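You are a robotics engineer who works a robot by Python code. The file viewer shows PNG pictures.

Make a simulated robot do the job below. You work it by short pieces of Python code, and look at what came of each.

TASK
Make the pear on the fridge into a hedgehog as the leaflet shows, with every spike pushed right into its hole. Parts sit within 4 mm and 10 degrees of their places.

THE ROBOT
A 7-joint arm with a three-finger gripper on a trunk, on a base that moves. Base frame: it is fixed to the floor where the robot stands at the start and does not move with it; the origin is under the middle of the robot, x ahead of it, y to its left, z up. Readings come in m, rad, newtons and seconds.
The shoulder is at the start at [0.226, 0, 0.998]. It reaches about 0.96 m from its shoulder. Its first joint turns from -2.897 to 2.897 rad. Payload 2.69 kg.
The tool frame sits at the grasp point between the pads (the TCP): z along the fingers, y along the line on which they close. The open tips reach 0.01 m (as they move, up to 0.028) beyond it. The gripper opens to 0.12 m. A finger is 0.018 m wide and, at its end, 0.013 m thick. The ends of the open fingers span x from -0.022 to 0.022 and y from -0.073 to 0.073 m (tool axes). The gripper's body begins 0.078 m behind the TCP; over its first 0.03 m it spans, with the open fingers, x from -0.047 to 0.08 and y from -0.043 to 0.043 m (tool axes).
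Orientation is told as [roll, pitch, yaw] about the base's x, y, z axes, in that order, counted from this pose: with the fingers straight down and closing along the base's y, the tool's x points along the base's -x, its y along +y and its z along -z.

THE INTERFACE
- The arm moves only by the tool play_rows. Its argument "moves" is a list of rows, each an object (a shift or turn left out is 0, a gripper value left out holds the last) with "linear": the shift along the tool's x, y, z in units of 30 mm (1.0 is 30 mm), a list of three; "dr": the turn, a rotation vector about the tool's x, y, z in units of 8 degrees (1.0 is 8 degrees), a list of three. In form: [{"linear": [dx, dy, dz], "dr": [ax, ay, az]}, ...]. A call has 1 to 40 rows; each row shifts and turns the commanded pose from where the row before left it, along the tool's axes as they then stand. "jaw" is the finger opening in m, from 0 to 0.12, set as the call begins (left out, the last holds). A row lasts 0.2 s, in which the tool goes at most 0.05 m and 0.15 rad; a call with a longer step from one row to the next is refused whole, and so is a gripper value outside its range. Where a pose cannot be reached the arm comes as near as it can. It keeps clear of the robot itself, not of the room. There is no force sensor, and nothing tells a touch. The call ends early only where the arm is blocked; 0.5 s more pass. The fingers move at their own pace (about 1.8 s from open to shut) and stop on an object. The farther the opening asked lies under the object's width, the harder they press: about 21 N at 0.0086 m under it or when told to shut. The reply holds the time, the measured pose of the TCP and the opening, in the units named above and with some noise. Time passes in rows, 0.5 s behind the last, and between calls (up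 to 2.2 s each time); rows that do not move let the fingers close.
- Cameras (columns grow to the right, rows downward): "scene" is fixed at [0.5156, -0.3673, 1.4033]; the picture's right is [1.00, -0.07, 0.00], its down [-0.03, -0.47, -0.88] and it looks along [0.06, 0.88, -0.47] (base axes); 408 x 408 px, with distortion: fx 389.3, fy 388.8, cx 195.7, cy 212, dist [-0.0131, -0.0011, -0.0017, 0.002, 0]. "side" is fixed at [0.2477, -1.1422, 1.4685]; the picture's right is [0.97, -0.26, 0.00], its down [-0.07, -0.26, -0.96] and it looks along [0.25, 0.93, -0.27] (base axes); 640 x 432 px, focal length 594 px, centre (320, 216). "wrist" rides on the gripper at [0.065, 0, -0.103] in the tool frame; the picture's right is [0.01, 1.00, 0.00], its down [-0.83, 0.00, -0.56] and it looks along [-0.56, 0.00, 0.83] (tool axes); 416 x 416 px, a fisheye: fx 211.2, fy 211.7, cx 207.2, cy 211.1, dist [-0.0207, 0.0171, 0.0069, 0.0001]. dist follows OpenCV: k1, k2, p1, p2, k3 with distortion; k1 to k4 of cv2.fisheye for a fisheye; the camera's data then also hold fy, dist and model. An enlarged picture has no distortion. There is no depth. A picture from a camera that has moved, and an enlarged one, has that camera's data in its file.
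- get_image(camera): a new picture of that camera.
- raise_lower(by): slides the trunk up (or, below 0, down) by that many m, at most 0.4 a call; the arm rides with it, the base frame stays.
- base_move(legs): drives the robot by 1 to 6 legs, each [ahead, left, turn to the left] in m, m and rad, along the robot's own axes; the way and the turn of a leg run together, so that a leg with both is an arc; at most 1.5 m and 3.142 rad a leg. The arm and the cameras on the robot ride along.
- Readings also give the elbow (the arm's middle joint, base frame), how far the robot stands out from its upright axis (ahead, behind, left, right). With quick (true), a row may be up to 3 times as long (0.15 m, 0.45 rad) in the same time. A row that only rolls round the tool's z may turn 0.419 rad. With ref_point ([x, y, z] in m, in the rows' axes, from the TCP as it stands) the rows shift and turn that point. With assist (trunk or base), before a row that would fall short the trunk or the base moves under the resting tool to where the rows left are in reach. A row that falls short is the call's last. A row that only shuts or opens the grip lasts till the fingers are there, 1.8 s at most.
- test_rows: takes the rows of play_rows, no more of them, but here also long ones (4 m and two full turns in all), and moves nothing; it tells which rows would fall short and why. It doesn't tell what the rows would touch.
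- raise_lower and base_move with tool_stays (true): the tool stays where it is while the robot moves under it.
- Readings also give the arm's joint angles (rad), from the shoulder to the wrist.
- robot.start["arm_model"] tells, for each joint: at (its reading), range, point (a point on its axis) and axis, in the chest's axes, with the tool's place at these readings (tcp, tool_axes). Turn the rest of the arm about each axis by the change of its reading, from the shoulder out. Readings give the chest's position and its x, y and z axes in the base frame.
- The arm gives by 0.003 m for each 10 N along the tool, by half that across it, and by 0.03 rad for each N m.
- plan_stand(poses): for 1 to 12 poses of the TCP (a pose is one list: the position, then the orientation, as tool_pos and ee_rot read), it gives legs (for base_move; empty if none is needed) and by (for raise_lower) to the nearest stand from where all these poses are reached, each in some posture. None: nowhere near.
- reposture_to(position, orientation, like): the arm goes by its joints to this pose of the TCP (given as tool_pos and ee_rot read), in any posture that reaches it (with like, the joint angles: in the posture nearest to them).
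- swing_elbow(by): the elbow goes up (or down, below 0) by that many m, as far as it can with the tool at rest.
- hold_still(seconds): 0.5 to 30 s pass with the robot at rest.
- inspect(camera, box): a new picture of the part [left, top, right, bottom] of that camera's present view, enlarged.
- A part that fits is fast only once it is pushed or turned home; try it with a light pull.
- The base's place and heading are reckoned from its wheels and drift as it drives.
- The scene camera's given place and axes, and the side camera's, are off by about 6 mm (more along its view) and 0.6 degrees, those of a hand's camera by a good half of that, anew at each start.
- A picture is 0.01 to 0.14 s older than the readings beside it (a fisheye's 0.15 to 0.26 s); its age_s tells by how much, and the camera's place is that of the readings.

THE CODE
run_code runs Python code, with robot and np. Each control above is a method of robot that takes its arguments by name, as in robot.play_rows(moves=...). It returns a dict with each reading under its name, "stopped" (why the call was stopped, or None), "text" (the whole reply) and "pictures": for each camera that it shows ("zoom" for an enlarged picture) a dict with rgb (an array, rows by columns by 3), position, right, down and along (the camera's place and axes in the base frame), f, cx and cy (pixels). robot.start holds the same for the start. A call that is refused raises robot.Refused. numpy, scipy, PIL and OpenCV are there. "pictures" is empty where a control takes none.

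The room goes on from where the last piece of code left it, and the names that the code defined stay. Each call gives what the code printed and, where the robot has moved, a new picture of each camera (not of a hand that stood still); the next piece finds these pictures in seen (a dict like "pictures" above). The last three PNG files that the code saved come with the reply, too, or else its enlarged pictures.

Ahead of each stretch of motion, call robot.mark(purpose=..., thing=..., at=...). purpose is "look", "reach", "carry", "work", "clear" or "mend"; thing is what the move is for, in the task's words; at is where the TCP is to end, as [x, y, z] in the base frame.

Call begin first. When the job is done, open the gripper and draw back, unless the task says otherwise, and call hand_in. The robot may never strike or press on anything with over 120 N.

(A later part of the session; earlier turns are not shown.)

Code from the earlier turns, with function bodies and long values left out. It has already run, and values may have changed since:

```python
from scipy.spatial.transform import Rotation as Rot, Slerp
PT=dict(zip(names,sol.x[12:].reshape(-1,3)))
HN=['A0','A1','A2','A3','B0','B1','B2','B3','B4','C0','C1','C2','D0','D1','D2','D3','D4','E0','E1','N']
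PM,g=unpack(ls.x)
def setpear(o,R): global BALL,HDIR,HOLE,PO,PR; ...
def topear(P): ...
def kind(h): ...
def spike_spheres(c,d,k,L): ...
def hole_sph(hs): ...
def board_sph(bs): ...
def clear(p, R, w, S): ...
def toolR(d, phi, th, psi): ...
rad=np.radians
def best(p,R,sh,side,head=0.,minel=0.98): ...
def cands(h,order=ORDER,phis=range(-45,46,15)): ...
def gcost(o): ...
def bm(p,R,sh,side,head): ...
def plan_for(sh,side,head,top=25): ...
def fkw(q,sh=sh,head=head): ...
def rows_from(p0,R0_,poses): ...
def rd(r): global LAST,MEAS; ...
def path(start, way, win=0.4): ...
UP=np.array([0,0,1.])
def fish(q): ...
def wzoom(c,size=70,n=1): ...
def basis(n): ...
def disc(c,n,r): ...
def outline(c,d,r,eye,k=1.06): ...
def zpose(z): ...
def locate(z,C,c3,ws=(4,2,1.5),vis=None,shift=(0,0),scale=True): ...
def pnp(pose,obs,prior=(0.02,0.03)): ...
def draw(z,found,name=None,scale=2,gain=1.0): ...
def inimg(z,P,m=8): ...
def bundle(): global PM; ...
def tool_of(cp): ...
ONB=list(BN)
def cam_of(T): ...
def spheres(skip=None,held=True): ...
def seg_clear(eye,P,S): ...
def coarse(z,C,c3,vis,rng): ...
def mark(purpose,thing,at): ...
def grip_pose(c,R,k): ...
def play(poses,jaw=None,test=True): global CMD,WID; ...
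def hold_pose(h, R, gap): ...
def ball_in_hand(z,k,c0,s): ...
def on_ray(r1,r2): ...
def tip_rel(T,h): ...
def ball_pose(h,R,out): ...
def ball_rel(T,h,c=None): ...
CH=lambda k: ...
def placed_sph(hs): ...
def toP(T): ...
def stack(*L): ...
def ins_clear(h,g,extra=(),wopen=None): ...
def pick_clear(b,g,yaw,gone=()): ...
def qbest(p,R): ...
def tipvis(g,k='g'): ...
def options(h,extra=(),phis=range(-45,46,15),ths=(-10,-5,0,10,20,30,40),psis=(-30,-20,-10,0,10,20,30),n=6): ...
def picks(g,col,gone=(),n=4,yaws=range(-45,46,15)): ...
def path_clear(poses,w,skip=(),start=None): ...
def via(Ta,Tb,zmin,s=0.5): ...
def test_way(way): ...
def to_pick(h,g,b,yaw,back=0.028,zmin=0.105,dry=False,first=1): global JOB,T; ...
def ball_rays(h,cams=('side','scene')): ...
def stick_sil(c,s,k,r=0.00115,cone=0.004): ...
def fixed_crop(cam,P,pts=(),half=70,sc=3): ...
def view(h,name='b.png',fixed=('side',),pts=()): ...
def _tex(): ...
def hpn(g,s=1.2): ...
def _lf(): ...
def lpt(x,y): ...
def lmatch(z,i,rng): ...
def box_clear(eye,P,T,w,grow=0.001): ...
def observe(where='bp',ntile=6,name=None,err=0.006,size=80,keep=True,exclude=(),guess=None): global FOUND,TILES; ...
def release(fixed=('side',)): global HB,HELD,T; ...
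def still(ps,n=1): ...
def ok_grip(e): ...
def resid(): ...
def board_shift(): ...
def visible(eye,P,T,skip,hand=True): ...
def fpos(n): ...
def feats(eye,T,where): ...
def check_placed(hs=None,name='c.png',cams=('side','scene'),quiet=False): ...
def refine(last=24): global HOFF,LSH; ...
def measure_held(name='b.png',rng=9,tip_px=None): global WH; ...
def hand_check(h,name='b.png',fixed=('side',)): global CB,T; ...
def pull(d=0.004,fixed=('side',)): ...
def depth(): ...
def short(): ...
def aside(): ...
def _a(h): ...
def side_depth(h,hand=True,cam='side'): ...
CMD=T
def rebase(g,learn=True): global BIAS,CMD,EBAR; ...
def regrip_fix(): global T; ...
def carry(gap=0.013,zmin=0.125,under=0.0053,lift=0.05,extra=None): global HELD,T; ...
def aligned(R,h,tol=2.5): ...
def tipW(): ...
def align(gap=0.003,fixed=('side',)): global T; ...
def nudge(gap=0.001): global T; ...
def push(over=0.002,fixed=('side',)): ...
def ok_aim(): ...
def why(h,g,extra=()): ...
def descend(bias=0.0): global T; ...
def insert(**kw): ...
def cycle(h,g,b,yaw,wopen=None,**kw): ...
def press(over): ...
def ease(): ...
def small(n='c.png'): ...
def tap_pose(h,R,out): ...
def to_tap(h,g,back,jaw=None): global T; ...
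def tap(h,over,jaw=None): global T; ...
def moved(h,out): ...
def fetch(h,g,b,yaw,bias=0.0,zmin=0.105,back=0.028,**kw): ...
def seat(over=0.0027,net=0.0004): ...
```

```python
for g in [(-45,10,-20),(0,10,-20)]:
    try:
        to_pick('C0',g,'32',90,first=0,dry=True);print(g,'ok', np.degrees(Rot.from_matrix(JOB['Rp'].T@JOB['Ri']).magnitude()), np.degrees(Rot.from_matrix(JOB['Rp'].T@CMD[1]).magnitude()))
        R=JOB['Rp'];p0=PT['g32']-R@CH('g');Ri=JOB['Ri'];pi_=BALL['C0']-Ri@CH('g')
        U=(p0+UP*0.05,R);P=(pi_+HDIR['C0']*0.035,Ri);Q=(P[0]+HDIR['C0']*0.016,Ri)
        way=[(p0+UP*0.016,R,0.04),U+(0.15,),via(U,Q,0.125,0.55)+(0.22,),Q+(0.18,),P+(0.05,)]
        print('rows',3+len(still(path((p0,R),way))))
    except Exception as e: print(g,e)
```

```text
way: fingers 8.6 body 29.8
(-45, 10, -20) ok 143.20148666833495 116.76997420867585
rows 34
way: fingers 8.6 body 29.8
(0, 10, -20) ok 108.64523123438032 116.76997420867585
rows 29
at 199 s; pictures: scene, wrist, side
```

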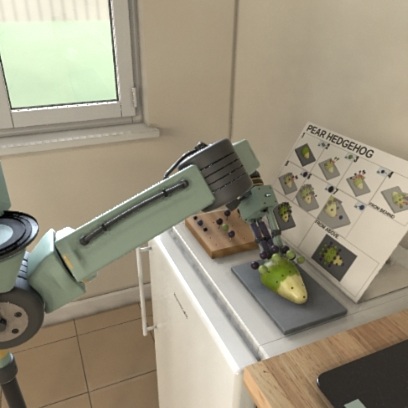

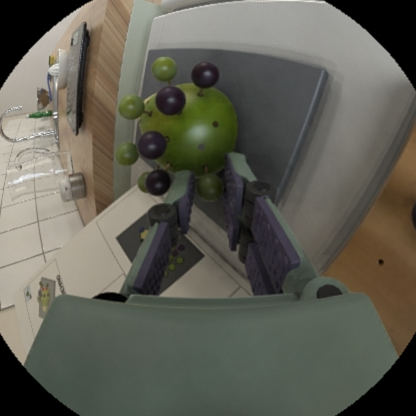

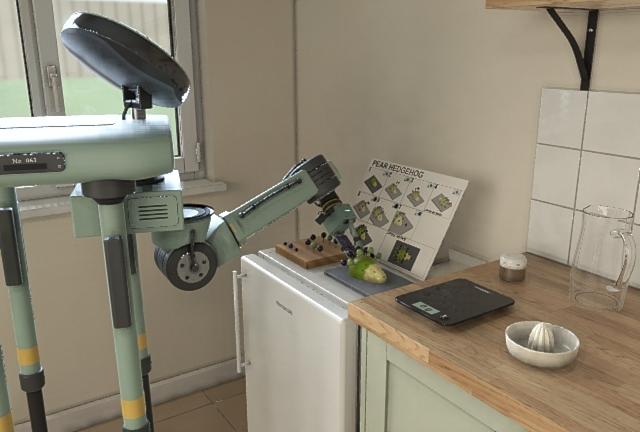

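```python
cycle('C0',(-45,10,-20),'32',90)
```

```text
clearances [ 4.8  6.  26.5] [ 6.  18.7]
way: fingers 8.6 body 29.7
t=204.4 rows 26 meas-cmd mm [ 1.8 -1.4  4.7] deg [-0.32 -0.05  0.13] w 0.0208 q [-0.21  1.94 -1.68  1.42 -1.57  1.6  -0.3 ] chest 1.0308 
seen 16+0l rms 0.80 worst g03 1.8 sd [0.1  0.09 0.18] | off cmd [ 0.59 -1.42  0.38] deg [-0.52 -0.12  0.35] | base-model [ 9.3  1.6 -1.8]
side off nominal: A1 [ 0.  -0.2] A0 [-0.  -0.1] A2 [-0.1  0. ] A3 [-0. -0.] B4 [0.1 0.2] B3 [ 0.2 -0.1] B0 [0.1 0.3] B1 [ 0.2 -0. ]
scene off nominal: A0 [-0.   0.1] B4 [0.1 0.3] B3 [0.1 0.1] B2 [ 0.1 -0. ] B0 [0.1 0.4] B1 [0.1 0.1]
t=206.6 rows 10 meas-cmd mm [ 1.6 -1.5  1.5] deg [-0.06  0.01 -0.05] w 0.0228 q [-0.21  1.91 -1.7   1.42 -1.59  1.57 -0.29] chest 1.0308 
seen 11+0l rms 0.59 worst g12 1.2 sd [0.07 0.11 0.19] | off cmd [ 1.21 -1.45 -0.35] deg [-0.22 -0.09  0.24] | base-model [ 9.1  2.3 -4.3]
berry in hand [ 1.16  1.92 22.15]
t=207.7 rows 5 meas-cmd mm [0.4 0.2 0.8] deg [ 0.06  0.05 -0.17] w 0.0228 q [-0.21  1.91 -1.7   1.41 -1.6   1.57 -0.3 ] chest 1.0308 
seen 10+0l rms 0.74 worst g12 1.4 sd [0.08 0.12 0.21] | off cmd [-0.43  0.41 -1.52] deg [-0.16 -0.06  0.1 ] | base-model [ 9.1  1.9 -3.8]
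berry in hand [-0.7   0.49 20.73]
way: fingers 19.1 body 18.6 spike 11.9
t=215.1 rows 34 meas-cmd mm [ 1.4 -0.6  2.6] deg [ 0.45 -0.18 -0.3 ] w 0.0167 q [-0.03  2.05 -1.79  1.9  -1.66  1.87 -2.47] chest 1.0308 
held: berry [-0.45  0.49 20.42] by grip [-0.6  0.5 20.8] by size [ 0.3  0.5 19.1] w 0.0167 stick turned deg [-0.4 -0.7] score 8.5
seen 12+19l rms 0.38 worst pA1 0.8 sd [0.19 0.1  0.2 ] | off cmd [-0.73 -0.32 -0.12] deg [ 0.53 -0.33 -0.3 ] | base-model [ 9.6  0.6 -3.2]
C0 point: out 13.98, aside (tool x,y) [ 0.04 -0.27] angle 1.2
t=216.8 rows 8 meas-cmd mm [-0.3 -0.4  2.5] deg [ 0.18 -0.02 -0.15] w 0.0167 q [-0.02  2.05 -1.8   1.9  -1.68  1.86 -2.48] chest 1.0308 
seen 10+19l rms 0.41 worst E0 1.0 sd [0.26 0.17 0.25] | off cmd [-1.44  0.13 -0.43] deg [ 0.27 -0.16 -0.16] | base-model [ 9.   1.4 -3. ]
C0 point: out 3.98, aside (tool x,y) [-0.88  0.4 ] angle 1.2
t=219.3 rows 12 meas-cmd mm [ 0.9 -3.1  3. ] deg [ 0.22  0.22 -0.01] w 0.0167 q [ 0.03  2.04 -1.82  1.92 -1.7   1.83 -2.5 ] chest 1.0309 
seen 8+16l rms 0.20 worst D1 0.4 sd [0.24 0.13 0.21] | off cmd [-1.1  -1.46  0.  ] deg [ 0.31 -0.05  0.07] | base-model [ 8.2  0.4 -3. ]
in hand [-0.49  0.5  20.31] was [-0.45  0.49 20.42]
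C0 berry: out of place -1.04, aside (tool x,y) [0.64 1.04]
arm short of its aim by 1.5
t=220.4 rows 5 meas-cmd mm [-0.3 -3.5  3.6] deg [-0.03  0.23 -0.1 ] w 0.0167 q [ 0.03  2.04 -1.82  1.92 -1.7   1.83 -2.5 ] chest 1.0309 
seen 8+16l rms 0.32 worst E0 0.8 sd [0.27 0.14 0.23] | off cmd [-2.3  -1.94  0.59] deg [ 0.14 -0.01 -0.05] | base-model [ 8.3  0.4 -3. ]
in hand [-0.48  0.53 20.29] was [-0.45  0.49 20.42]
C0 berry: out of place -0.91, aside (tool x,y) [0.52 0.92]
arm short of its aim by 3.0
t=221.5 rows 5 meas-cmd mm [ 2.4 -1.8  2.4] deg [-0.03  0.23 -0.1 ] w 0.0167 q [ 0.02  2.04 -1.82  1.92 -1.7   1.83 -2.5 ] chest 1.0308 
seen 8+14l rms 0.34 worst E0 0.7 sd [0.27 0.14 0.24] | off cmd [ 0.39 -0.31 -0.65] deg [ 0.06 -0.05 -0.15] | base-model [ 8.4  0.4 -3. ]
in hand [-0.48  0.53 20.28] was [-0.45  0.49 20.42]
C0 berry: out of place -0.92, aside (tool x,y) [0.35 0.89]
arm short of its aim by -0.4
t=222.5 rows 3 meas-cmd mm [ 2.4 -1.8  2.4] deg [-0.03  0.23 -0.1 ] w 0.0228 q [ 0.02  2.04 -1.82  1.92 -1.7   1.83 -2.5 ] chest 1.0308 
seen 8+14l rms 0.30 worst pB1 0.5 sd [0.25 0.14 0.23] | off cmd [ 0.68 -0.17 -0.74] deg [ 0.07 -0.06 -0.14] | base-model [ 8.1  0.6 -2.9]
hand sprang out -0.34 mm, aside [ 0.02 -0.03] | berry if on axis: out of place -0.01, miss 0.29 moved in picture [-0.73 -0.32 -0.39]
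at 223 s; pictures: scene, wrist, side, a.png, c.png
```

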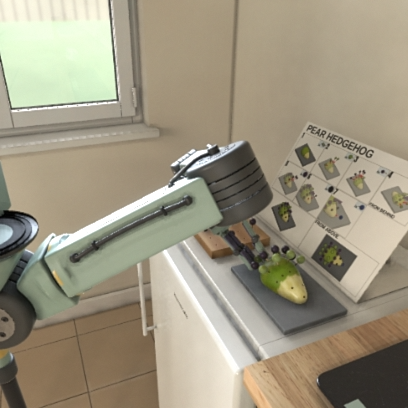

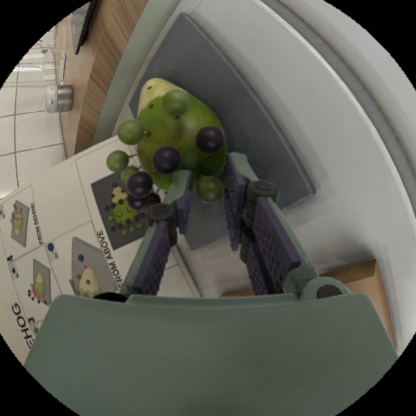

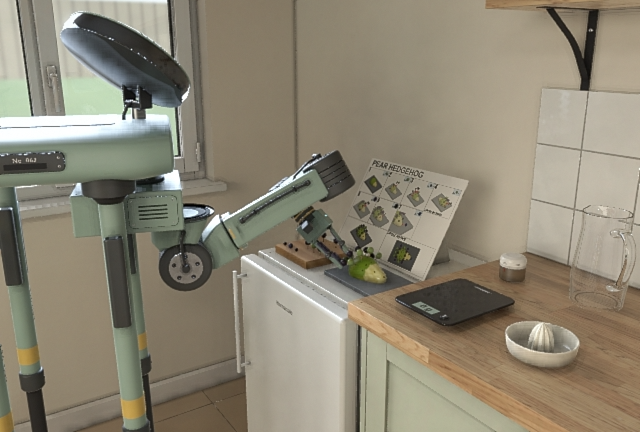

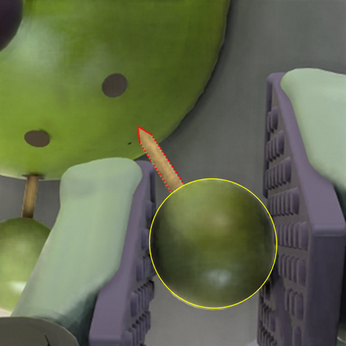

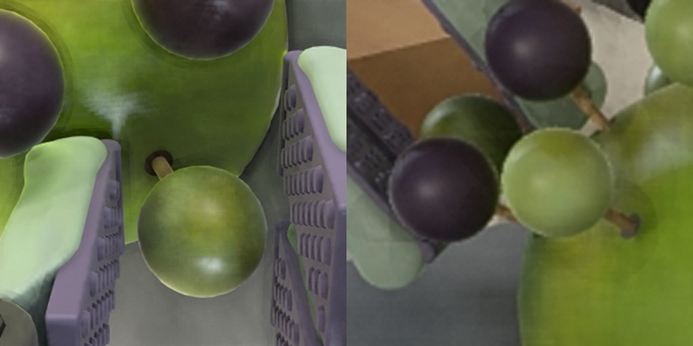

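```python
cycle('C1',(45,10,-30),'11',92)
```

```text
clearances [ 3.8  4.2 20.9] [ 5.3 25.5]
way: fingers 6.0 body 24.4
t=228.6 rows 30 meas-cmd mm [ 2.9 -0.6  3.3] deg [-0.02  0.21  0.15] w 0.0228 q [-0.04  1.96 -1.57  1.91 -1.71  1.66  0.07] chest 1.0301 
seen 14+5l rms 0.71 worst g10 1.4 sd [0.09 0.07 0.15] | off cmd [ 1.02 -1.13  0.76] deg [-0.39  0.53  0.38] | base-model [10.   1.4 -3.7]
side off nominal: A1 [ 0.  -0.2] A0 [-0.  -0.1] A2 [-0.1  0. ] A3 [-0. -0.] B4 [0.1 0.2] B3 [ 0.2 -0.1] B2 [-0.2 -0.3] B0 [0.1 0.3] B1 [ 0.3 -0. ]
scene off nominal: A1 [ 0.1 -0.1] A3 [-0.1  0.1] B4 [0.1 0.3] B3 [0.2 0.1] B2 [ 0.1 -0. ] B0 [0.1 0.4] B1 [0.1 0.1] C0 [-0.1  0.1]
t=230.5 rows 9 meas-cmd mm [ 1.1 -2.3  1.7] deg [ 0.17 -0.06 -0.04] w 0.0228 q [-0.04  1.93 -1.6   1.9  -1.75  1.63  0.07] chest 1.0301 
seen 11+0l rms 0.74 worst h32 1.1 sd [0.11 0.06 0.17] | off cmd [ 0.25 -1.85  0.03] deg [-0.05  0.17  0.19] | base-model [ 8.9  1.9 -4.5]
berry in hand [ 0.4   1.99 23.08]
t=231.6 rows 5 meas-cmd mm [0.7 0.7 4.6] deg [ 0.2  -0.14 -0.14] w 0.0228 q [-0.04  1.93 -1.6   1.89 -1.75  1.63  0.06] chest 1.0301 
seen 11+0l rms 0.73 worst h32 1.1 sd [0.1  0.06 0.17] | off cmd [0.1  0.43 1.26] deg [-0.03  0.06  0.07] | base-model [ 9.5  2.3 -2.7]
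berry in hand [ 0.28 -0.59 23.05]
way: fingers 17.2 body 25.3 spike 12.0
t=237.0 rows 24 meas-cmd mm [ 1.5 -2.5  3.8] deg [ 0.45  0.06 -0.4 ] w 0.0172 q [-0.02  2.07 -1.79  1.86 -1.75  1.83 -1.15] chest 1.0306 
held: berry [ 0.67  0.31 23.05] by grip [ 0.6  0.3 23.2] by size [ 1.   0.3 22.4] w 0.0172 stick turned deg [-3.4 -0.8] score 6.7
seen 7+8l rms 0.55 worst g10 1.2 sd [0.1  0.08 0.09] | off cmd [-0.42 -1.62 -0.27] deg [ 0.29  0.06 -0.49] | base-model [ 8.9  0.6 -2. ]
C1 point: out 13.14, aside (tool x,y) [-0.09 -1.13] angle 3.3
t=238.7 rows 8 meas-cmd mm [ 1.7 -0.7  3.7] deg [ 0.07 -0.17 -0.07] w 0.0172 q [ 0.02  2.06 -1.78  1.86 -1.74  1.8  -1.16] chest 1.0306 
seen 6+7l rms 0.36 worst pA1 0.8 sd [0.24 0.27 0.16] | off cmd [0.06 0.84 1.29] deg [-0.15 -0.17 -0.09] | base-model [ 8.1  0.7 -3.6]
C1 point: out 3.67, aside (tool x,y) [-1.39 -0.3 ] angle 1.1
t=241.2 rows 12 meas-cmd mm [-0.7 -0.1  4.7] deg [0.16 0.09 0.25] w 0.0172 q [ 0.06  2.04 -1.78  1.91 -1.77  1.79 -1.15] chest 1.0302 
seen 6+6l rms 0.38 worst pA0 0.9 sd [0.36 0.35 0.17] | off cmd [-2.65 -0.18  1.1 ] deg [0.1  0.06 0.18] | base-model [ 9.9  1.  -2.5]
in hand [ 0.63  0.27 23.03] was [ 0.67  0.31 23.05]
C1 berry: out of place 0.11, aside (tool x,y) [0.78 0.28]
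arm short of its aim by 2.8
t=242.3 rows 5 meas-cmd mm [1.9 0.5 2.9] deg [ 0.08 -0.23 -0.12] w 0.0172 q [ 0.05  2.04 -1.78  1.9  -1.77  1.8  -1.15] chest 1.0302 
seen 5+6l rms 0.39 worst pA0 0.8 sd [0.33 0.36 0.17] | off cmd [-0.02  0.27 -0.57] deg [-0.11 -0.17 -0.2 ] | base-model [ 9.9  1.  -2.6]
in hand [ 0.7   0.31 23.1 ] was [ 0.67  0.31 23.05]
C1 berry: out of place 0.18, aside (tool x,y) [0.49 0.58]
arm short of its aim by -0.3
t=243.3 rows 3 meas-cmd mm [1.3 0.1 1.4] deg [ 0.16  0.09 -0.04] w 0.0229 q [ 0.05  2.04 -1.78  1.9  -1.77  1.79 -1.15] chest 1.0302 
seen 5+6l rms 0.37 worst pA0 0.7 sd [0.33 0.34 0.18] | off cmd [-0.99  0.54 -0.65] deg [-0.01  0.01 -0.17] | base-model [ 9.3  0.4 -4.1]
hand sprang out 0.76 mm, aside [0.27 0.53] | berry if on axis: out of place 0.03, miss 0.22 moved in picture [-0.29 -0.5  -0.15]
at 243 s; pictures: scene, wrist, side, a.png, c.png
```

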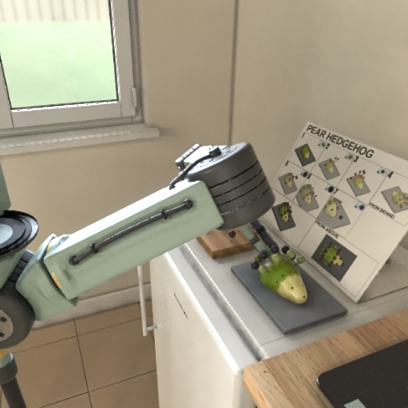

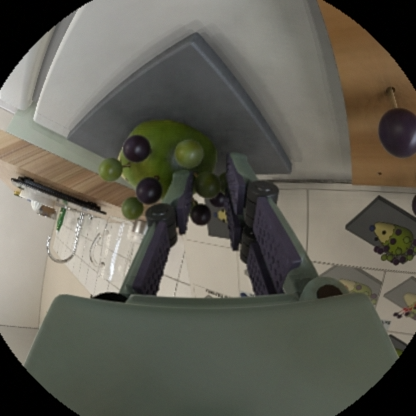

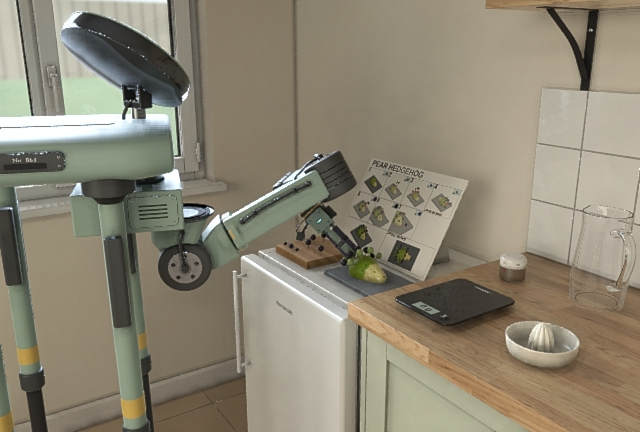

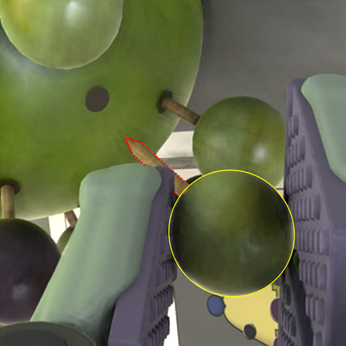

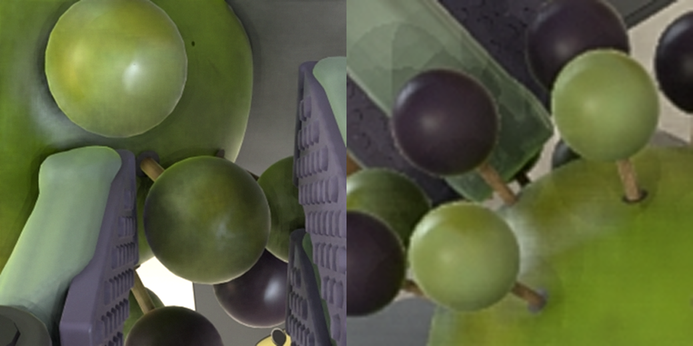

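```python
ex=[]
for h in ['D4','D3','D2','D1','D0']:
    print(h);o=options(h,extra=ex,phis=range(-60,76,15),n=7);ex.append(h)
```

```text
D4
D4 (-15, 40, -20) cost 1.00 fingers 3.6 open 3.1 body 29 joint 0.23 tip 23 [ 0.4  1.6 -1.5  1.  -0.7  1.7 -2.7]
D4 (-15, 40, -10) cost 1.76 fingers 2.7 open 0.9 body 28 joint 0.18 tip 23 [ 0.4  1.7 -1.6  1.  -0.8  1.7 -2.7]
D4 (-30, 40, -20) cost 1.89 fingers 4.3 open 5.1 body 17 joint 0.05 tip 23 [ 0.4  1.5 -1.3  0.9 -0.8  1.8 -2.9]
D4 (-30, 40, -10) cost 2.31 fingers 2.7 open 1.8 body 18 joint 0.06 tip 23 [ 0.3  1.5 -1.3  0.9 -0.9  1.9 -2.9]
D4 (0, 40, -10) cost 2.94 fingers 1.4 open 0.4 body 27 joint 0.24 tip 23 [ 0.3  1.8 -1.8  1.  -0.7  1.7 -2.6]
D4 (-15, 40, 0) cost 3.00 fingers 1.2 open 0.5 body 26 joint 0.14 tip 23 [ 0.3  1.7 -1.6  1.  -0.9  1.8 -2.8]
D4 (0, 40, -20) cost 3.01 fingers 2.0 open -0.1 body 32 joint 0.28 tip 23 [ 0.4  1.8 -1.7  1.1 -0.7  1.6 -2.5]
D3
D3 (-15, 30, 0) cost 0.36 fingers 4.5 open 2.3 body 30 joint 0.34 tip 22 [ 0.6  1.6 -1.3  1.5 -1.2  1.6 -2.6]
D3 (-15, 10, -20) cost 0.57 fingers 4.3 open 2.8 body 38 joint 0.12 tip 19 [ 0.4  1.6 -1.5  1.  -0.8  1.8 -2.8]
D3 (-15, 20, -10) cost 0.59 fingers 3.9 open 1.6 body 36 joint 0.24 tip 20 [ 0.5  1.6 -1.4  1.3 -1.   1.7 -2.7]
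D3 (-15, 20, -20) cost 0.62 fingers 4.1 open 2.4 body 41 joint 0.24 tip 21 [ 0.5  1.5 -1.3  1.2 -1.   1.7 -2.7]
D3 (-15, 30, -10) cost 0.74 fingers 3.9 open 1.6 body 35 joint 0.34 tip 22 [ 0.6  1.5 -1.3  1.5 -1.2  1.6 -2.6]
D3 (-15, 30, -20) cost 0.88 fingers 3.8 open 2.1 body 40 joint 0.35 tip 22 [ 0.6  1.5 -1.2  1.5 -1.1  1.6 -2.7]
D3 (-30, 30, 10) cost 0.94 fingers 3.4 open 1.7 body 28 joint 0.15 tip 22 [ 0.5  1.4 -1.1  1.6 -1.5  1.8 -2.8]
D2
D2 (-30, 30, 0) cost 0.40 fingers 4.2 open 4.5 body 32 joint 0.22 tip 22 [ 0.9  1.5 -1.3  2.  -1.5  1.2 -2.8]
D2 (-15, 30, -10) cost 0.46 fingers 4.3 open 2.5 body 33 joint 0.46 tip 22 [ 0.9  1.5 -1.3  2.  -1.5  1.2 -2.5]
D2 (-15, 20, -20) cost 0.55 fingers 4.3 open 2.5 body 41 joint 0.28 tip 21 [ 0.9  1.5 -1.3  1.8 -1.2  1.3 -2.7]
D2 (-15, 30, -20) cost 0.91 fingers 3.9 open 1.8 body 39 joint 0.31 tip 22 [ 1.   1.5 -1.3  2.  -1.3  1.1 -2.7]
D2 (45, 20, -20) cost 0.94 fingers 3.4 open 2.2 body 25 joint 0.47 tip 21 [ 0.8  1.7 -1.3  2.1 -1.6  1.3 -1.3]
D2 (-30, 40, -10) cost 1.15 fingers 3.2 open 3.7 body 38 joint 0.11 tip 23 [ 1.   2.  -1.7  2.1 -0.6  0.5  2.9]
D2 (-30, 10, -20) cost 1.28 fingers 2.8 open 2.7 body 35 joint 0.10 tip 19 [ 0.7  2.  -1.8  1.6 -0.5  1.2  2.9]
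D1
D1 (-15, 20, -20) cost 0.92 fingers 3.6 open 1.7 body 39 joint 0.26 tip 21 [ 1.2  1.5 -1.5  2.3 -1.6  0.7 -2.7]
D1 (-30, 20, -20) cost 1.19 fingers 2.7 open 2.7 body 39 joint 0.20 tip 21 [ 1.1  1.9 -1.7  2.2 -0.8  0.4  2.7]
D1 (-15, 10, -30) cost 1.33 fingers 2.9 open 3.0 body 37 joint 0.19 tip 12 [ 1.1  1.9 -1.7  2.1 -0.5  0.5  2.8]
D1 (-15, 30, -10) cost 1.51 fingers 2.8 open 2.4 body 31 joint 0.09 tip 22 [ 1.2  1.9 -1.7  2.4 -2.7  0.3 -1.5]
D1 (-30, 10, -30) cost 1.61 fingers 2.5 open 2.9 body 33 joint 0.28 tip 12 [ 1.   1.8 -1.6  2.  -0.7  0.8  2.7]
D1 (-30, 40, -10) cost 1.95 fingers 3.1 open 4.4 body 18 joint 0.15 tip 23 [ 1.2  1.9 -1.9  2.4  2.2  0.2 -0.5]
D1 (0, 0, -30) cost 2.01 fingers 2.8 open 4.1 body 37 joint 0.28 tip 2 [ 1.1  1.5 -1.4  2.1 -1.2  0.9 -2.7]
D0
D0 (-15, -5, -30) cost 3.53 fingers 2.3 open 1.7 body 18 joint 0.23 tip 0 [ 1.2  1.8 -1.7  2.3 -0.8  0.3  2.7]
D0 (-30, 10, -30) cost 3.54 fingers 2.5 open 2.8 body 10 joint 0.22 tip 12 [ 1.2  1.9 -1.8  2.3  0.2  0.2  1.4]
D0 (-15, 0, -30) cost 3.92 fingers 2.9 open 2.6 body 14 joint 0.21 tip 2 [ 1.2  1.9 -1.8  2.3 -0.1  0.1  2. ]
D0 (-15, -10, -30) cost 4.00 fingers 1.6 open 0.9 body 24 joint 0.22 tip 0 [ 1.2  1.9 -1.7  2.2 -0.7  0.3  2.7]
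D0 (0, -10, -30) cost 5.45 fingers 0.3 open 2.8 body 15 joint 0.24 tip 0 [ 1.2  1.8 -1.8  2.3 -0.5  0.2  2.6]
D0 (-15, 0, -20) cost 6.40 fingers 0.9 open -0.5 body 15 joint 0.08 tip 4 [ 1.2  1.9 -1.8  2.4 -2.6  0.2 -1.8]
D0 (0, -5, -30) cost 6.53 fingers 0.7 open 3.2 body 8 joint 0.20 tip 0 [ 1.2  1.9 -1.8  2.3  0.3  0.1  1.8]
at 243 s; pictures: none, as the robot has not moved
```

```python
import itertools,time
def geo_opts(h,extra=(),phis=range(-180,180,15),ths=(-20,-10,0,10,20,30,40),psis=(-30,-20,-10,0,10,20,30),fmin=0.0025,omin=0.0015):
    k=kind(h);out=[]
    for g in itertools.product(phis,ths,psis):
        if np.hypot(g[1],g[2])>46: continue
        R=toolR(PM[h][1],*rad(g))
        if R[2,2]>-0.25: continue
        f1,f2,b=ins_clear(h,g,extra)
        if f1<fmin or f2<omin or b<0.010: continue
        Rw=PR@R;p=BALL[h]-Rw@CH(k);m,q=qbest(p,Rw);m=min(m,qbest(p+HDIR[h]*0.03,Rw)[0])
        out.append((g,f1,f2,b,m,tipvis(g,k),q))
    return out
def prt(o,n=12,key=lambda x:-min(x[1],x[2]+0.0015)):
    for g,f1,f2,b,m,tv,q in sorted(o,key=key)[:n]: print('  ',g,'f %.1f open %.1f body %.0f joint %.2f tip %.0f'%(f1*1e3,f2*1e3,b*1e3,m,tv*1e3),None if q is None else q.round(1))
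t0=time.time()
G0a=geo_opts('D0',[]);print('D0 alone',time.time()-t0);prt([x for x in G0a if x[5]>0.005],25)
G0b=geo_opts('D0',['D1']);print('D0 after D1');prt([x for x in G0b if x[5]>0.005],15)
```

```text
D0 alone 10.813350915908813
   (-105, 10, 0) f 11.4 open 11.6 body 22 joint -0.02 tip 17 [ 1.2  1.8 -1.7  2.5 -2.6  0.5  2.9]
   (120, 0, 10) f 10.7 open 11.9 body 36 joint -0.00 tip 12 [ 1.1  2.1 -1.7  2.5 -2.5  0.5  0.8]
   (-105, 0, 0) f 10.3 open 11.6 body 27 joint -0.10 tip 11 [ 1.1  2.1 -1.8  2.6 -2.9  0.7 -2.9]
   (-105, 10, -10) f 10.0 open 11.0 body 31 joint 0.04 tip 18 [ 1.2  2.  -1.7  2.5 -2.2  0.4  2.8]
   (-105, 10, 10) f 9.9 open 10.5 body 15 joint -0.05 tip 18 [ 1.1  2.1 -2.   2.5  2.6  0.6 -2.3]
   (120, 0, 0) f 9.5 open 10.6 body 32 joint -0.10 tip 11 [ 1.1  2.1 -1.8  2.6 -2.9  0.8  1.1]
   (-120, 0, 0) f 9.1 open 9.1 body 29 joint -0.10 tip 11 [ 1.1  1.9 -1.7  2.6 -2.8  0.8  3. ]
   (-105, 0, 10) f 9.0 open 10.0 body 18 joint -0.13 tip 12 [ 0.9  2.2 -2.1  2.6  2.9  0.9 -2.4]
   (-105, 20, -10) f 8.8 open 9.8 body 28 joint 0.14 tip 20 [ 1.2  1.9 -1.7  2.4 -1.6  0.3  2.1]
   (-120, 10, 10) f 8.6 open 8.6 body 20 joint -0.03 tip 18 [ 1.1  2.1 -1.9  2.5  2.7  0.5 -2.6]
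   (-105, 0, -10) f 8.6 open 9.6 body 32 joint -0.03 tip 13 [ 1.1  2.  -1.6  2.5 -2.3  0.8  3. ]
   (-120, 10, 0) f 8.4 open 8.6 body 29 joint -0.01 tip 17 [ 1.2  2.  -1.7  2.5 -2.7  0.4  2.9]
   (105, 0, 0) f 8.3 open 10.1 body 29 joint -0.10 tip 11 [ 1.1  2.1 -1.8  2.6 -2.9  0.8  0.8]
   (-120, 10, -10) f 8.2 open 8.9 body 34 joint 0.04 tip 18 [ 1.1  2.  -1.6  2.5 -2.2  0.5  2.5]
   (-120, 0, 10) f 8.2 open 8.2 body 20 joint -0.11 tip 12 [ 1.   2.2 -2.   2.6  2.8  0.8 -2.6]
   (120, 10, 0) f 8.1 open 9.2 body 29 joint -0.08 tip 17 [ 1.   2.2 -1.7  2.6 -2.5  0.9  1. ]
   (105, 10, 0) f 7.9 open 9.6 body 28 joint -0.10 tip 17 [ 0.9  2.1 -1.7  2.6 -2.6  1.   0.8]
   (120, 10, 10) f 7.9 open 9.2 body 31 joint 0.01 tip 18 [ 1.1  2.  -1.6  2.5 -2.2  0.7  0.6]
   (-120, 0, -10) f 7.9 open 8.9 body 29 joint -0.04 tip 13 [ 1.   2.1 -1.7  2.5 -2.4  0.8  2.9]
   (105, 0, -10) f 7.9 open 8.8 body 23 joint -0.16 tip 13 [ 1.1  1.6 -1.8  2.6 -3.   1.1  0.4]
   (-105, 20, 0) f 7.8 open 9.2 body 20 joint 0.08 tip 20 [ 1.2  1.8 -1.8  2.4 -2.4  0.2  2.6]
   (135, 0, 0) f 7.7 open 7.7 body 32 joint -0.10 tip 11 [ 1.1  2.1 -1.8  2.6 -2.9  0.8  1.3]
   (135, 0, 10) f 7.7 open 7.7 body 35 joint -0.01 tip 12 [ 1.1  2.1 -1.7  2.5 -2.7  0.4  1.1]
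   (105, 0, 10) f 7.6 open 9.9 body 34 joint -0.01 tip 12 [ 1.1  2.1 -1.7  2.5 -2.5  0.5  0.5]
   (135, 10, 10) f 7.5 open 7.7 body 31 joint 0.03 tip 18 [ 1.1  2.  -1.6  2.5 -2.2  0.6  0.7]
D0 after D1
at 243 s; pictures: none, as the robot has not moved
```

```python
GO={}
for h,exs in [('D1',[(),('D0',),('D2',),('D0','D2')]),('D2',[(),('D1',),('D3',),('D1','D3')]),('D3',[(),('D2',),('D4',),('D2','D4')]),('D4',[(),('D3',)])]:
    for ex in exs:
        GO[h,ex]=geo_opts(h,ex);o=[x for x in GO[h,ex] if x[5]>0.005 and x[3]>0.015]
        print(h,ex,len(o));prt([x for x in o if x[4]>0.08 and x[6][5]>0.45 and abs(x[6][6])<2.85],4)
GO['D0',()]=G0a
print('D0');prt([x for x in G0a if x[5]>0.005 and x[3]>0.015 and x[4]>0.05 and x[6][5]>0.4],10)
```

```text
D1 () 140
   (-75, 30, -10) f 7.5 open 7.6 body 36 joint 0.50 tip 22 [ 1.1  1.6 -1.5  2.  -1.   0.8  2.1]
   (135, 0, 10) f 7.5 open 5.7 body 37 joint 0.45 tip 12 [ 0.9  1.7 -1.3  2.1 -1.4  1.2  0.1]
   (150, 10, 10) f 7.4 open 5.6 body 33 joint 0.54 tip 18 [ 0.8  1.6 -1.2  2.  -1.5  1.4  0.3]
   (135, 10, 0) f 7.9 open 5.6 body 30 joint 0.43 tip 17 [ 0.8  1.7 -1.3  2.1 -1.6  1.4  0.3]
D1 ('D0',) 36
   (150, 20, 10) f 6.5 open 6.0 body 28 joint 0.42 tip 20 [ 0.7  1.7 -1.3  1.9 -1.3  1.5  0.3]
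   (150, 0, 10) f 6.4 open 5.2 body 37 joint 0.43 tip 12 [ 1.   1.7 -1.4  2.1 -1.4  1.1  0.3]
   (150, 10, 10) f 6.2 open 5.6 body 33 joint 0.54 tip 18 [ 0.8  1.6 -1.2  2.  -1.5  1.4  0.3]
   (150, 0, 0) f 6.2 open 5.2 body 33 joint 0.33 tip 11 [ 0.9  1.8 -1.4  2.2 -1.6  1.1  0.5]
D1 ('D2',) 8
   (-15, 20, -20) f 3.6 open 1.7 body 39 joint 0.26 tip 21 [ 1.2  1.5 -1.5  2.3 -1.6  0.7 -2.7]
   (-15, 10, -30) f 2.9 open 3.0 body 37 joint 0.19 tip 12 [ 1.1  1.9 -1.7  2.1 -0.5  0.5  2.8]
   (-30, 10, -30) f 2.5 open 2.9 body 33 joint 0.28 tip 12 [ 1.   1.8 -1.6  2.  -0.7  0.8  2.7]
D1 ('D0', 'D2') 0
D2 () 211
   (-90, 30, -10) f 6.7 open 7.8 body 45 joint 0.45 tip 22 [ 0.7  1.6 -1.5  1.4 -0.8  1.5  2. ]
   (-105, 20, -20) f 6.3 open 7.1 body 34 joint 0.21 tip 21 [ 0.4  1.9 -1.8  1.1 -0.6  1.7  1.7]
   (-60, 20, -20) f 6.3 open 6.2 body 46 joint 0.42 tip 21 [ 0.7  1.7 -1.5  1.5 -0.8  1.4  2.5]
   (-105, 30, -10) f 6.1 open 5.8 body 41 joint 0.35 tip 22 [ 0.6  1.8 -1.6  1.3 -0.6  1.6  1.7]
D2 ('D1',) 43
   (150, 0, 0) f 5.5 open 3.5 body 32 joint 0.35 tip 11 [ 0.6  1.7 -1.4  1.6 -1.2  1.6  0.3]
   (150, 10, 0) f 5.0 open 3.5 body 32 joint 0.25 tip 17 [ 0.5  1.8 -1.5  1.5 -1.1  1.7  0.2]
   (150, 30, 0) f 5.1 open 3.5 body 21 joint 0.09 tip 22 [ 0.2  2.  -1.9  1.1 -0.8  1.9 -0. ]
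   (150, 20, 0) f 5.1 open 3.5 body 27 joint 0.18 tip 20 [ 0.3  1.9 -1.7  1.3 -1.   1.8  0.1]
D2 ('D3',) 39
   (-150, 20, -10) f 5.5 open 3.4 body 26 joint 0.18 tip 20 [ 0.3  1.9 -1.7  1.2 -0.8  1.8  1. ]
   (-150, 10, -10) f 5.5 open 3.4 body 26 joint 0.22 tip 18 [ 0.4  1.9 -1.6  1.4 -1.   1.7  1.2]
   (-150, 0, -10) f 5.5 open 3.4 body 26 joint 0.27 tip 13 [ 0.5  1.8 -1.5  1.5 -1.2  1.7  1.3]
   (-150, 0, 0) f 5.5 open 3.4 body 32 joint 0.35 tip 11 [ 0.6  1.7 -1.4  1.6 -1.2  1.6  1.3]
D2 ('D1', 'D3') 4
   (-150, 30, -10) f 4.5 open 3.4 body 24 joint 0.10 tip 22 [ 0.2  2.  -2.1  1.  -0.4  1.8  0.8]
   (-165, 30, 0) f 3.7 open 2.2 body 26 joint 0.14 tip 22 [ 0.3  2.  -2.   1.  -0.5  1.8  0.6]
   (0, 10, -30) f 2.5 open 2.1 body 32 joint 0.46 tip 12 [ 0.8  1.5 -1.3  1.8 -1.1  1.3 -2.5]
D3 () 82
   (-135, 0, 10) f 7.4 open 5.5 body 37 joint 0.19 tip 12 [ 0.3  1.9 -1.8  1.  -0.7  1.8  1.2]
   (-150, 0, 10) f 7.0 open 5.1 body 29 joint 0.17 tip 12 [ 0.3  1.9 -1.9  1.  -0.6  1.8  0.9]
   (-120, 10, 10) f 6.2 open 4.7 body 41 joint 0.17 tip 18 [ 0.3  1.9 -2.   1.  -0.4  1.8  1.4]
   (-120, 0, 10) f 5.8 open 4.1 body 36 joint 0.20 tip 12 [ 0.3  1.9 -1.8  1.1 -0.7  1.7  1.5]
D3 ('D2',) 0
D3 ('D4',) 23
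   (-150, 0, 10) f 6.4 open 5.1 body 29 joint 0.17 tip 12 [ 0.3  1.9 -1.9  1.  -0.6  1.8  0.9]
   (-15, 10, -20) f 4.3 open 2.8 body 38 joint 0.12 tip 19 [ 0.4  1.6 -1.5  1.  -0.8  1.8 -2.8]
   (-15, 20, -20) f 4.1 open 2.4 body 41 joint 0.24 tip 21 [ 0.5  1.5 -1.3  1.2 -1.   1.7 -2.7]
   (-15, 30, 0) f 4.5 open 2.3 body 30 joint 0.34 tip 22 [ 0.6  1.6 -1.3  1.5 -1.2  1.6 -2.6]
D3 ('D2', 'D4') 0
D4 () 3
   (-15, 40, -20) f 3.6 open 3.1 body 29 joint 0.23 tip 23 [ 0.4  1.6 -1.5  1.  -0.7  1.7 -2.7]
D4 ('D3',) 0
D0
   (-120, 20, -10) f 7.3 open 7.9 body 36 joint 0.15 tip 20 [ 1.2  1.9 -1.6  2.4 -1.7  0.5  1.9]
   (-105, 10, -20) f 7.2 open 8.1 body 35 joint 0.14 tip 19 [ 1.1  1.9 -1.5  2.4 -1.7  0.7  2.4]
   (-90, 10, -20) f 7.0 open 8.9 body 34 joint 0.15 tip 19 [ 1.1  1.9 -1.6  2.4 -1.7  0.5  2.5]
   (-90, 20, -20) f 6.6 open 7.5 body 27 joint 0.22 tip 21 [ 1.2  1.8 -1.6  2.3 -1.3  0.5  2. ]
   (-105, 20, -20) f 6.4 open 7.3 body 35 joint 0.23 tip 21 [ 1.1  1.8 -1.6  2.3 -1.4  0.6  1.9]
   (-105, 30, -10) f 6.3 open 8.2 body 24 joint 0.26 tip 22 [ 1.2  1.8 -1.7  2.2 -1.   0.4  1.4]
   (135, 20, 10) f 5.8 open 7.0 body 27 joint 0.09 tip 20 [ 1.   2.  -1.5  2.4 -1.9  0.9  0.6]
   (-120, 10, -20) f 5.8 open 6.7 body 31 joint 0.12 tip 19 [ 1.   1.9 -1.5  2.4 -1.8  0.8  2.3]
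   (-120, 30, -10) f 5.7 open 7.1 body 34 joint 0.27 tip 22 [ 1.2  1.8 -1.6  2.2 -1.2  0.6  1.4]
   (-120, 20, -20) f 5.6 open 6.5 body 35 joint 0.22 tip 21 [ 1.1  1.9 -1.5  2.3 -1.5  0.8  1.9]
at 243 s; pictures: none, as the robot has not moved
```

```python
def fine(h,ex,g0,dp=15,dt=10,ds=10,st=5,n=8,qm=0.08,**kw):
    o=geo_opts(h,ex,range(g0[0]-dp,g0[0]+dp+1,st),range(g0[1]-dt,g0[1]+dt+1,st),range(g0[2]-ds,g0[2]+ds+1,st),**kw)
    print(h,ex,'near',g0);prt([x for x in o if x[5]>0.008 and x[3]>0.016 and x[4]>qm and x[6][5]>0.45 and abs(x[6][6])<2.88],n)
fine('D4',[],(-20,35,-20))
fine('D3',['D4'],(-20,25,-5),dp=10,ds=15)
fine('D3',['D4'],(-150,5,10))
fine('D2',['D1','D3'],(-155,25,-10))
fine('D2',['D1','D3'],(155,20,10),dt=15,ds=20)
fine('D2',['D1','D3'],(0,15,-25),dt=15)
```

```text
D4 [] near (-20, 35, -20)
   (-25, 40, -20) f 4.0 open 4.2 body 21 joint 0.12 tip 23 [ 0.4  1.5 -1.3  0.9 -0.8  1.8 -2.8]
   (-20, 40, -20) f 3.8 open 3.5 body 25 joint 0.18 tip 23 [ 0.4  1.6 -1.5  1.  -0.7  1.7 -2.7]
   (-15, 35, -20) f 3.8 open 2.9 body 19 joint 0.12 tip 23 [ 0.4  1.7 -1.6  0.9 -0.6  1.8 -2.8]
   (-15, 40, -20) f 3.6 open 3.1 body 29 joint 0.23 tip 23 [ 0.4  1.6 -1.5  1.  -0.7  1.7 -2.7]
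   (-25, 40, -15) f 3.5 open 2.6 body 21 joint 0.10 tip 23 [ 0.4  1.5 -1.4  0.9 -0.8  1.8 -2.8]
   (-10, 35, -20) f 3.4 open 1.9 body 22 joint 0.16 tip 23 [ 0.4  1.7 -1.8  0.9 -0.5  1.7 -2.7]
   (-15, 40, -15) f 3.2 open 1.8 body 28 joint 0.20 tip 23 [ 0.4  1.7 -1.6  1.  -0.7  1.7 -2.7]
   (-20, 40, -15) f 3.2 open 2.0 body 25 joint 0.15 tip 23 [ 0.4  1.6 -1.4  1.  -0.8  1.8 -2.8]
D3 ['D4'] near (-20, 25, -5)
   (-20, 30, 0) f 4.7 open 3.0 body 31 joint 0.27 tip 22 [ 0.6  1.6 -1.2  1.5 -1.3  1.7 -2.7]
   (-20, 25, 0) f 4.8 open 2.9 body 31 joint 0.22 tip 21 [ 0.5  1.6 -1.3  1.4 -1.2  1.7 -2.7]
   (-15, 15, -20) f 4.2 open 2.6 body 39 joint 0.19 tip 20 [ 0.4  1.6 -1.4  1.1 -0.9  1.8 -2.8]
   (-20, 20, -5) f 4.3 open 2.6 body 34 joint 0.17 tip 20 [ 0.5  1.6 -1.3  1.3 -1.1  1.8 -2.8]
   (-20, 25, -5) f 4.4 open 2.5 body 34 joint 0.22 tip 21 [ 0.5  1.6 -1.3  1.4 -1.2  1.7 -2.7]
   (-20, 25, 5) f 4.0 open 2.8 body 28 joint 0.24 tip 21 [ 0.5  1.6 -1.3  1.4 -1.3  1.7 -2.7]
   (-15, 20, -20) f 4.1 open 2.4 body 41 joint 0.24 tip 21 [ 0.5  1.5 -1.3  1.2 -1.   1.7 -2.7]
   (-20, 30, -5) f 4.4 open 2.4 body 34 joint 0.27 tip 22 [ 0.6  1.5 -1.2  1.5 -1.2  1.7 -2.7]
D3 ['D4'] near (-150, 5, 10)
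   (-150, 5, 15) f 6.8 open 5.6 body 26 joint 0.17 tip 16 [ 0.3  1.9 -2.   1.  -0.4  1.8  0.9]
   (-150, 0, 15) f 6.6 open 5.9 body 34 joint 0.23 tip 13 [ 0.4  1.9 -1.8  1.1 -0.6  1.7  1. ]
   (-150, -5, 15) f 6.5 open 6.2 body 37 joint 0.26 tip 10 [ 0.4  1.8 -1.7  1.2 -0.8  1.7  1.1]
   (-150, 5, 10) f 6.7 open 4.9 body 21 joint 0.08 tip 15 [ 0.2  2.  -2.2  0.9 -0.3  1.8  0.8]
   (-150, 0, 10) f 6.4 open 5.1 body 29 joint 0.17 tip 12 [ 0.3  1.9 -1.9  1.  -0.6  1.8  0.9]
   (-150, 0, 5) f 6.3 open 4.8 body 26 joint 0.11 tip 11 [ 0.2  2.  -2.1  0.9 -0.5  1.8  0.8]
   (-145, 10, 15) f 6.2 open 6.0 body 22 joint 0.11 tip 18 [ 0.2  1.9 -2.1  0.9 -0.3  1.8  0.9]
   (-155, 0, 10) f 6.0 open 4.5 body 28 joint 0.16 tip 12 [ 0.2  1.9 -2.   1.  -0.5  1.8  0.8]
D2 ['D1', 'D3'] near (-155, 25, -10)
   (-150, 30, -10) f 4.5 open 3.4 body 24 joint 0.10 tip 22 [ 0.2  2.  -2.1  1.  -0.4  1.8  0.8]
   (-150, 35, -5) f 4.2 open 3.5 body 22 joint 0.09 tip 23 [ 0.2  2.  -2.2  0.9 -0.3  1.9  0.7]
   (-160, 30, -5) f 4.2 open 2.9 body 25 joint 0.12 tip 22 [ 0.2  2.  -2.   1.  -0.5  1.8  0.7]
   (-155, 30, -10) f 4.0 open 3.1 body 24 joint 0.10 tip 22 [ 0.2  2.  -2.1  1.  -0.5  1.9  0.7]
   (-160, 35, 0) f 3.9 open 2.9 body 23 joint 0.09 tip 23 [ 0.2  2.  -2.2  0.9 -0.3  1.9  0.5]
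   (-145, 30, -10) f 3.8 open 3.4 body 23 joint 0.13 tip 22 [ 0.2  2.  -2.   1.  -0.5  1.8  0.9]
   (-155, 30, -5) f 3.8 open 3.3 body 25 joint 0.13 tip 22 [ 0.2  2.  -2.   1.  -0.5  1.8  0.7]
   (-165, 30, 0) f 3.7 open 2.2 body 26 joint 0.14 tip 22 [ 0.3  2.  -2.   1.  -0.5  1.8  0.6]
D2 ['D1', 'D3'] near (155, 20, 10)
D2 ['D1', 'D3'] near (0, 15, -25)
   (0, 10, -30) f 2.5 open 2.1 body 32 joint 0.46 tip 12 [ 0.8  1.5 -1.3  1.8 -1.1  1.3 -2.5]
at 243 s; pictures: none, as the robot has not moved
```

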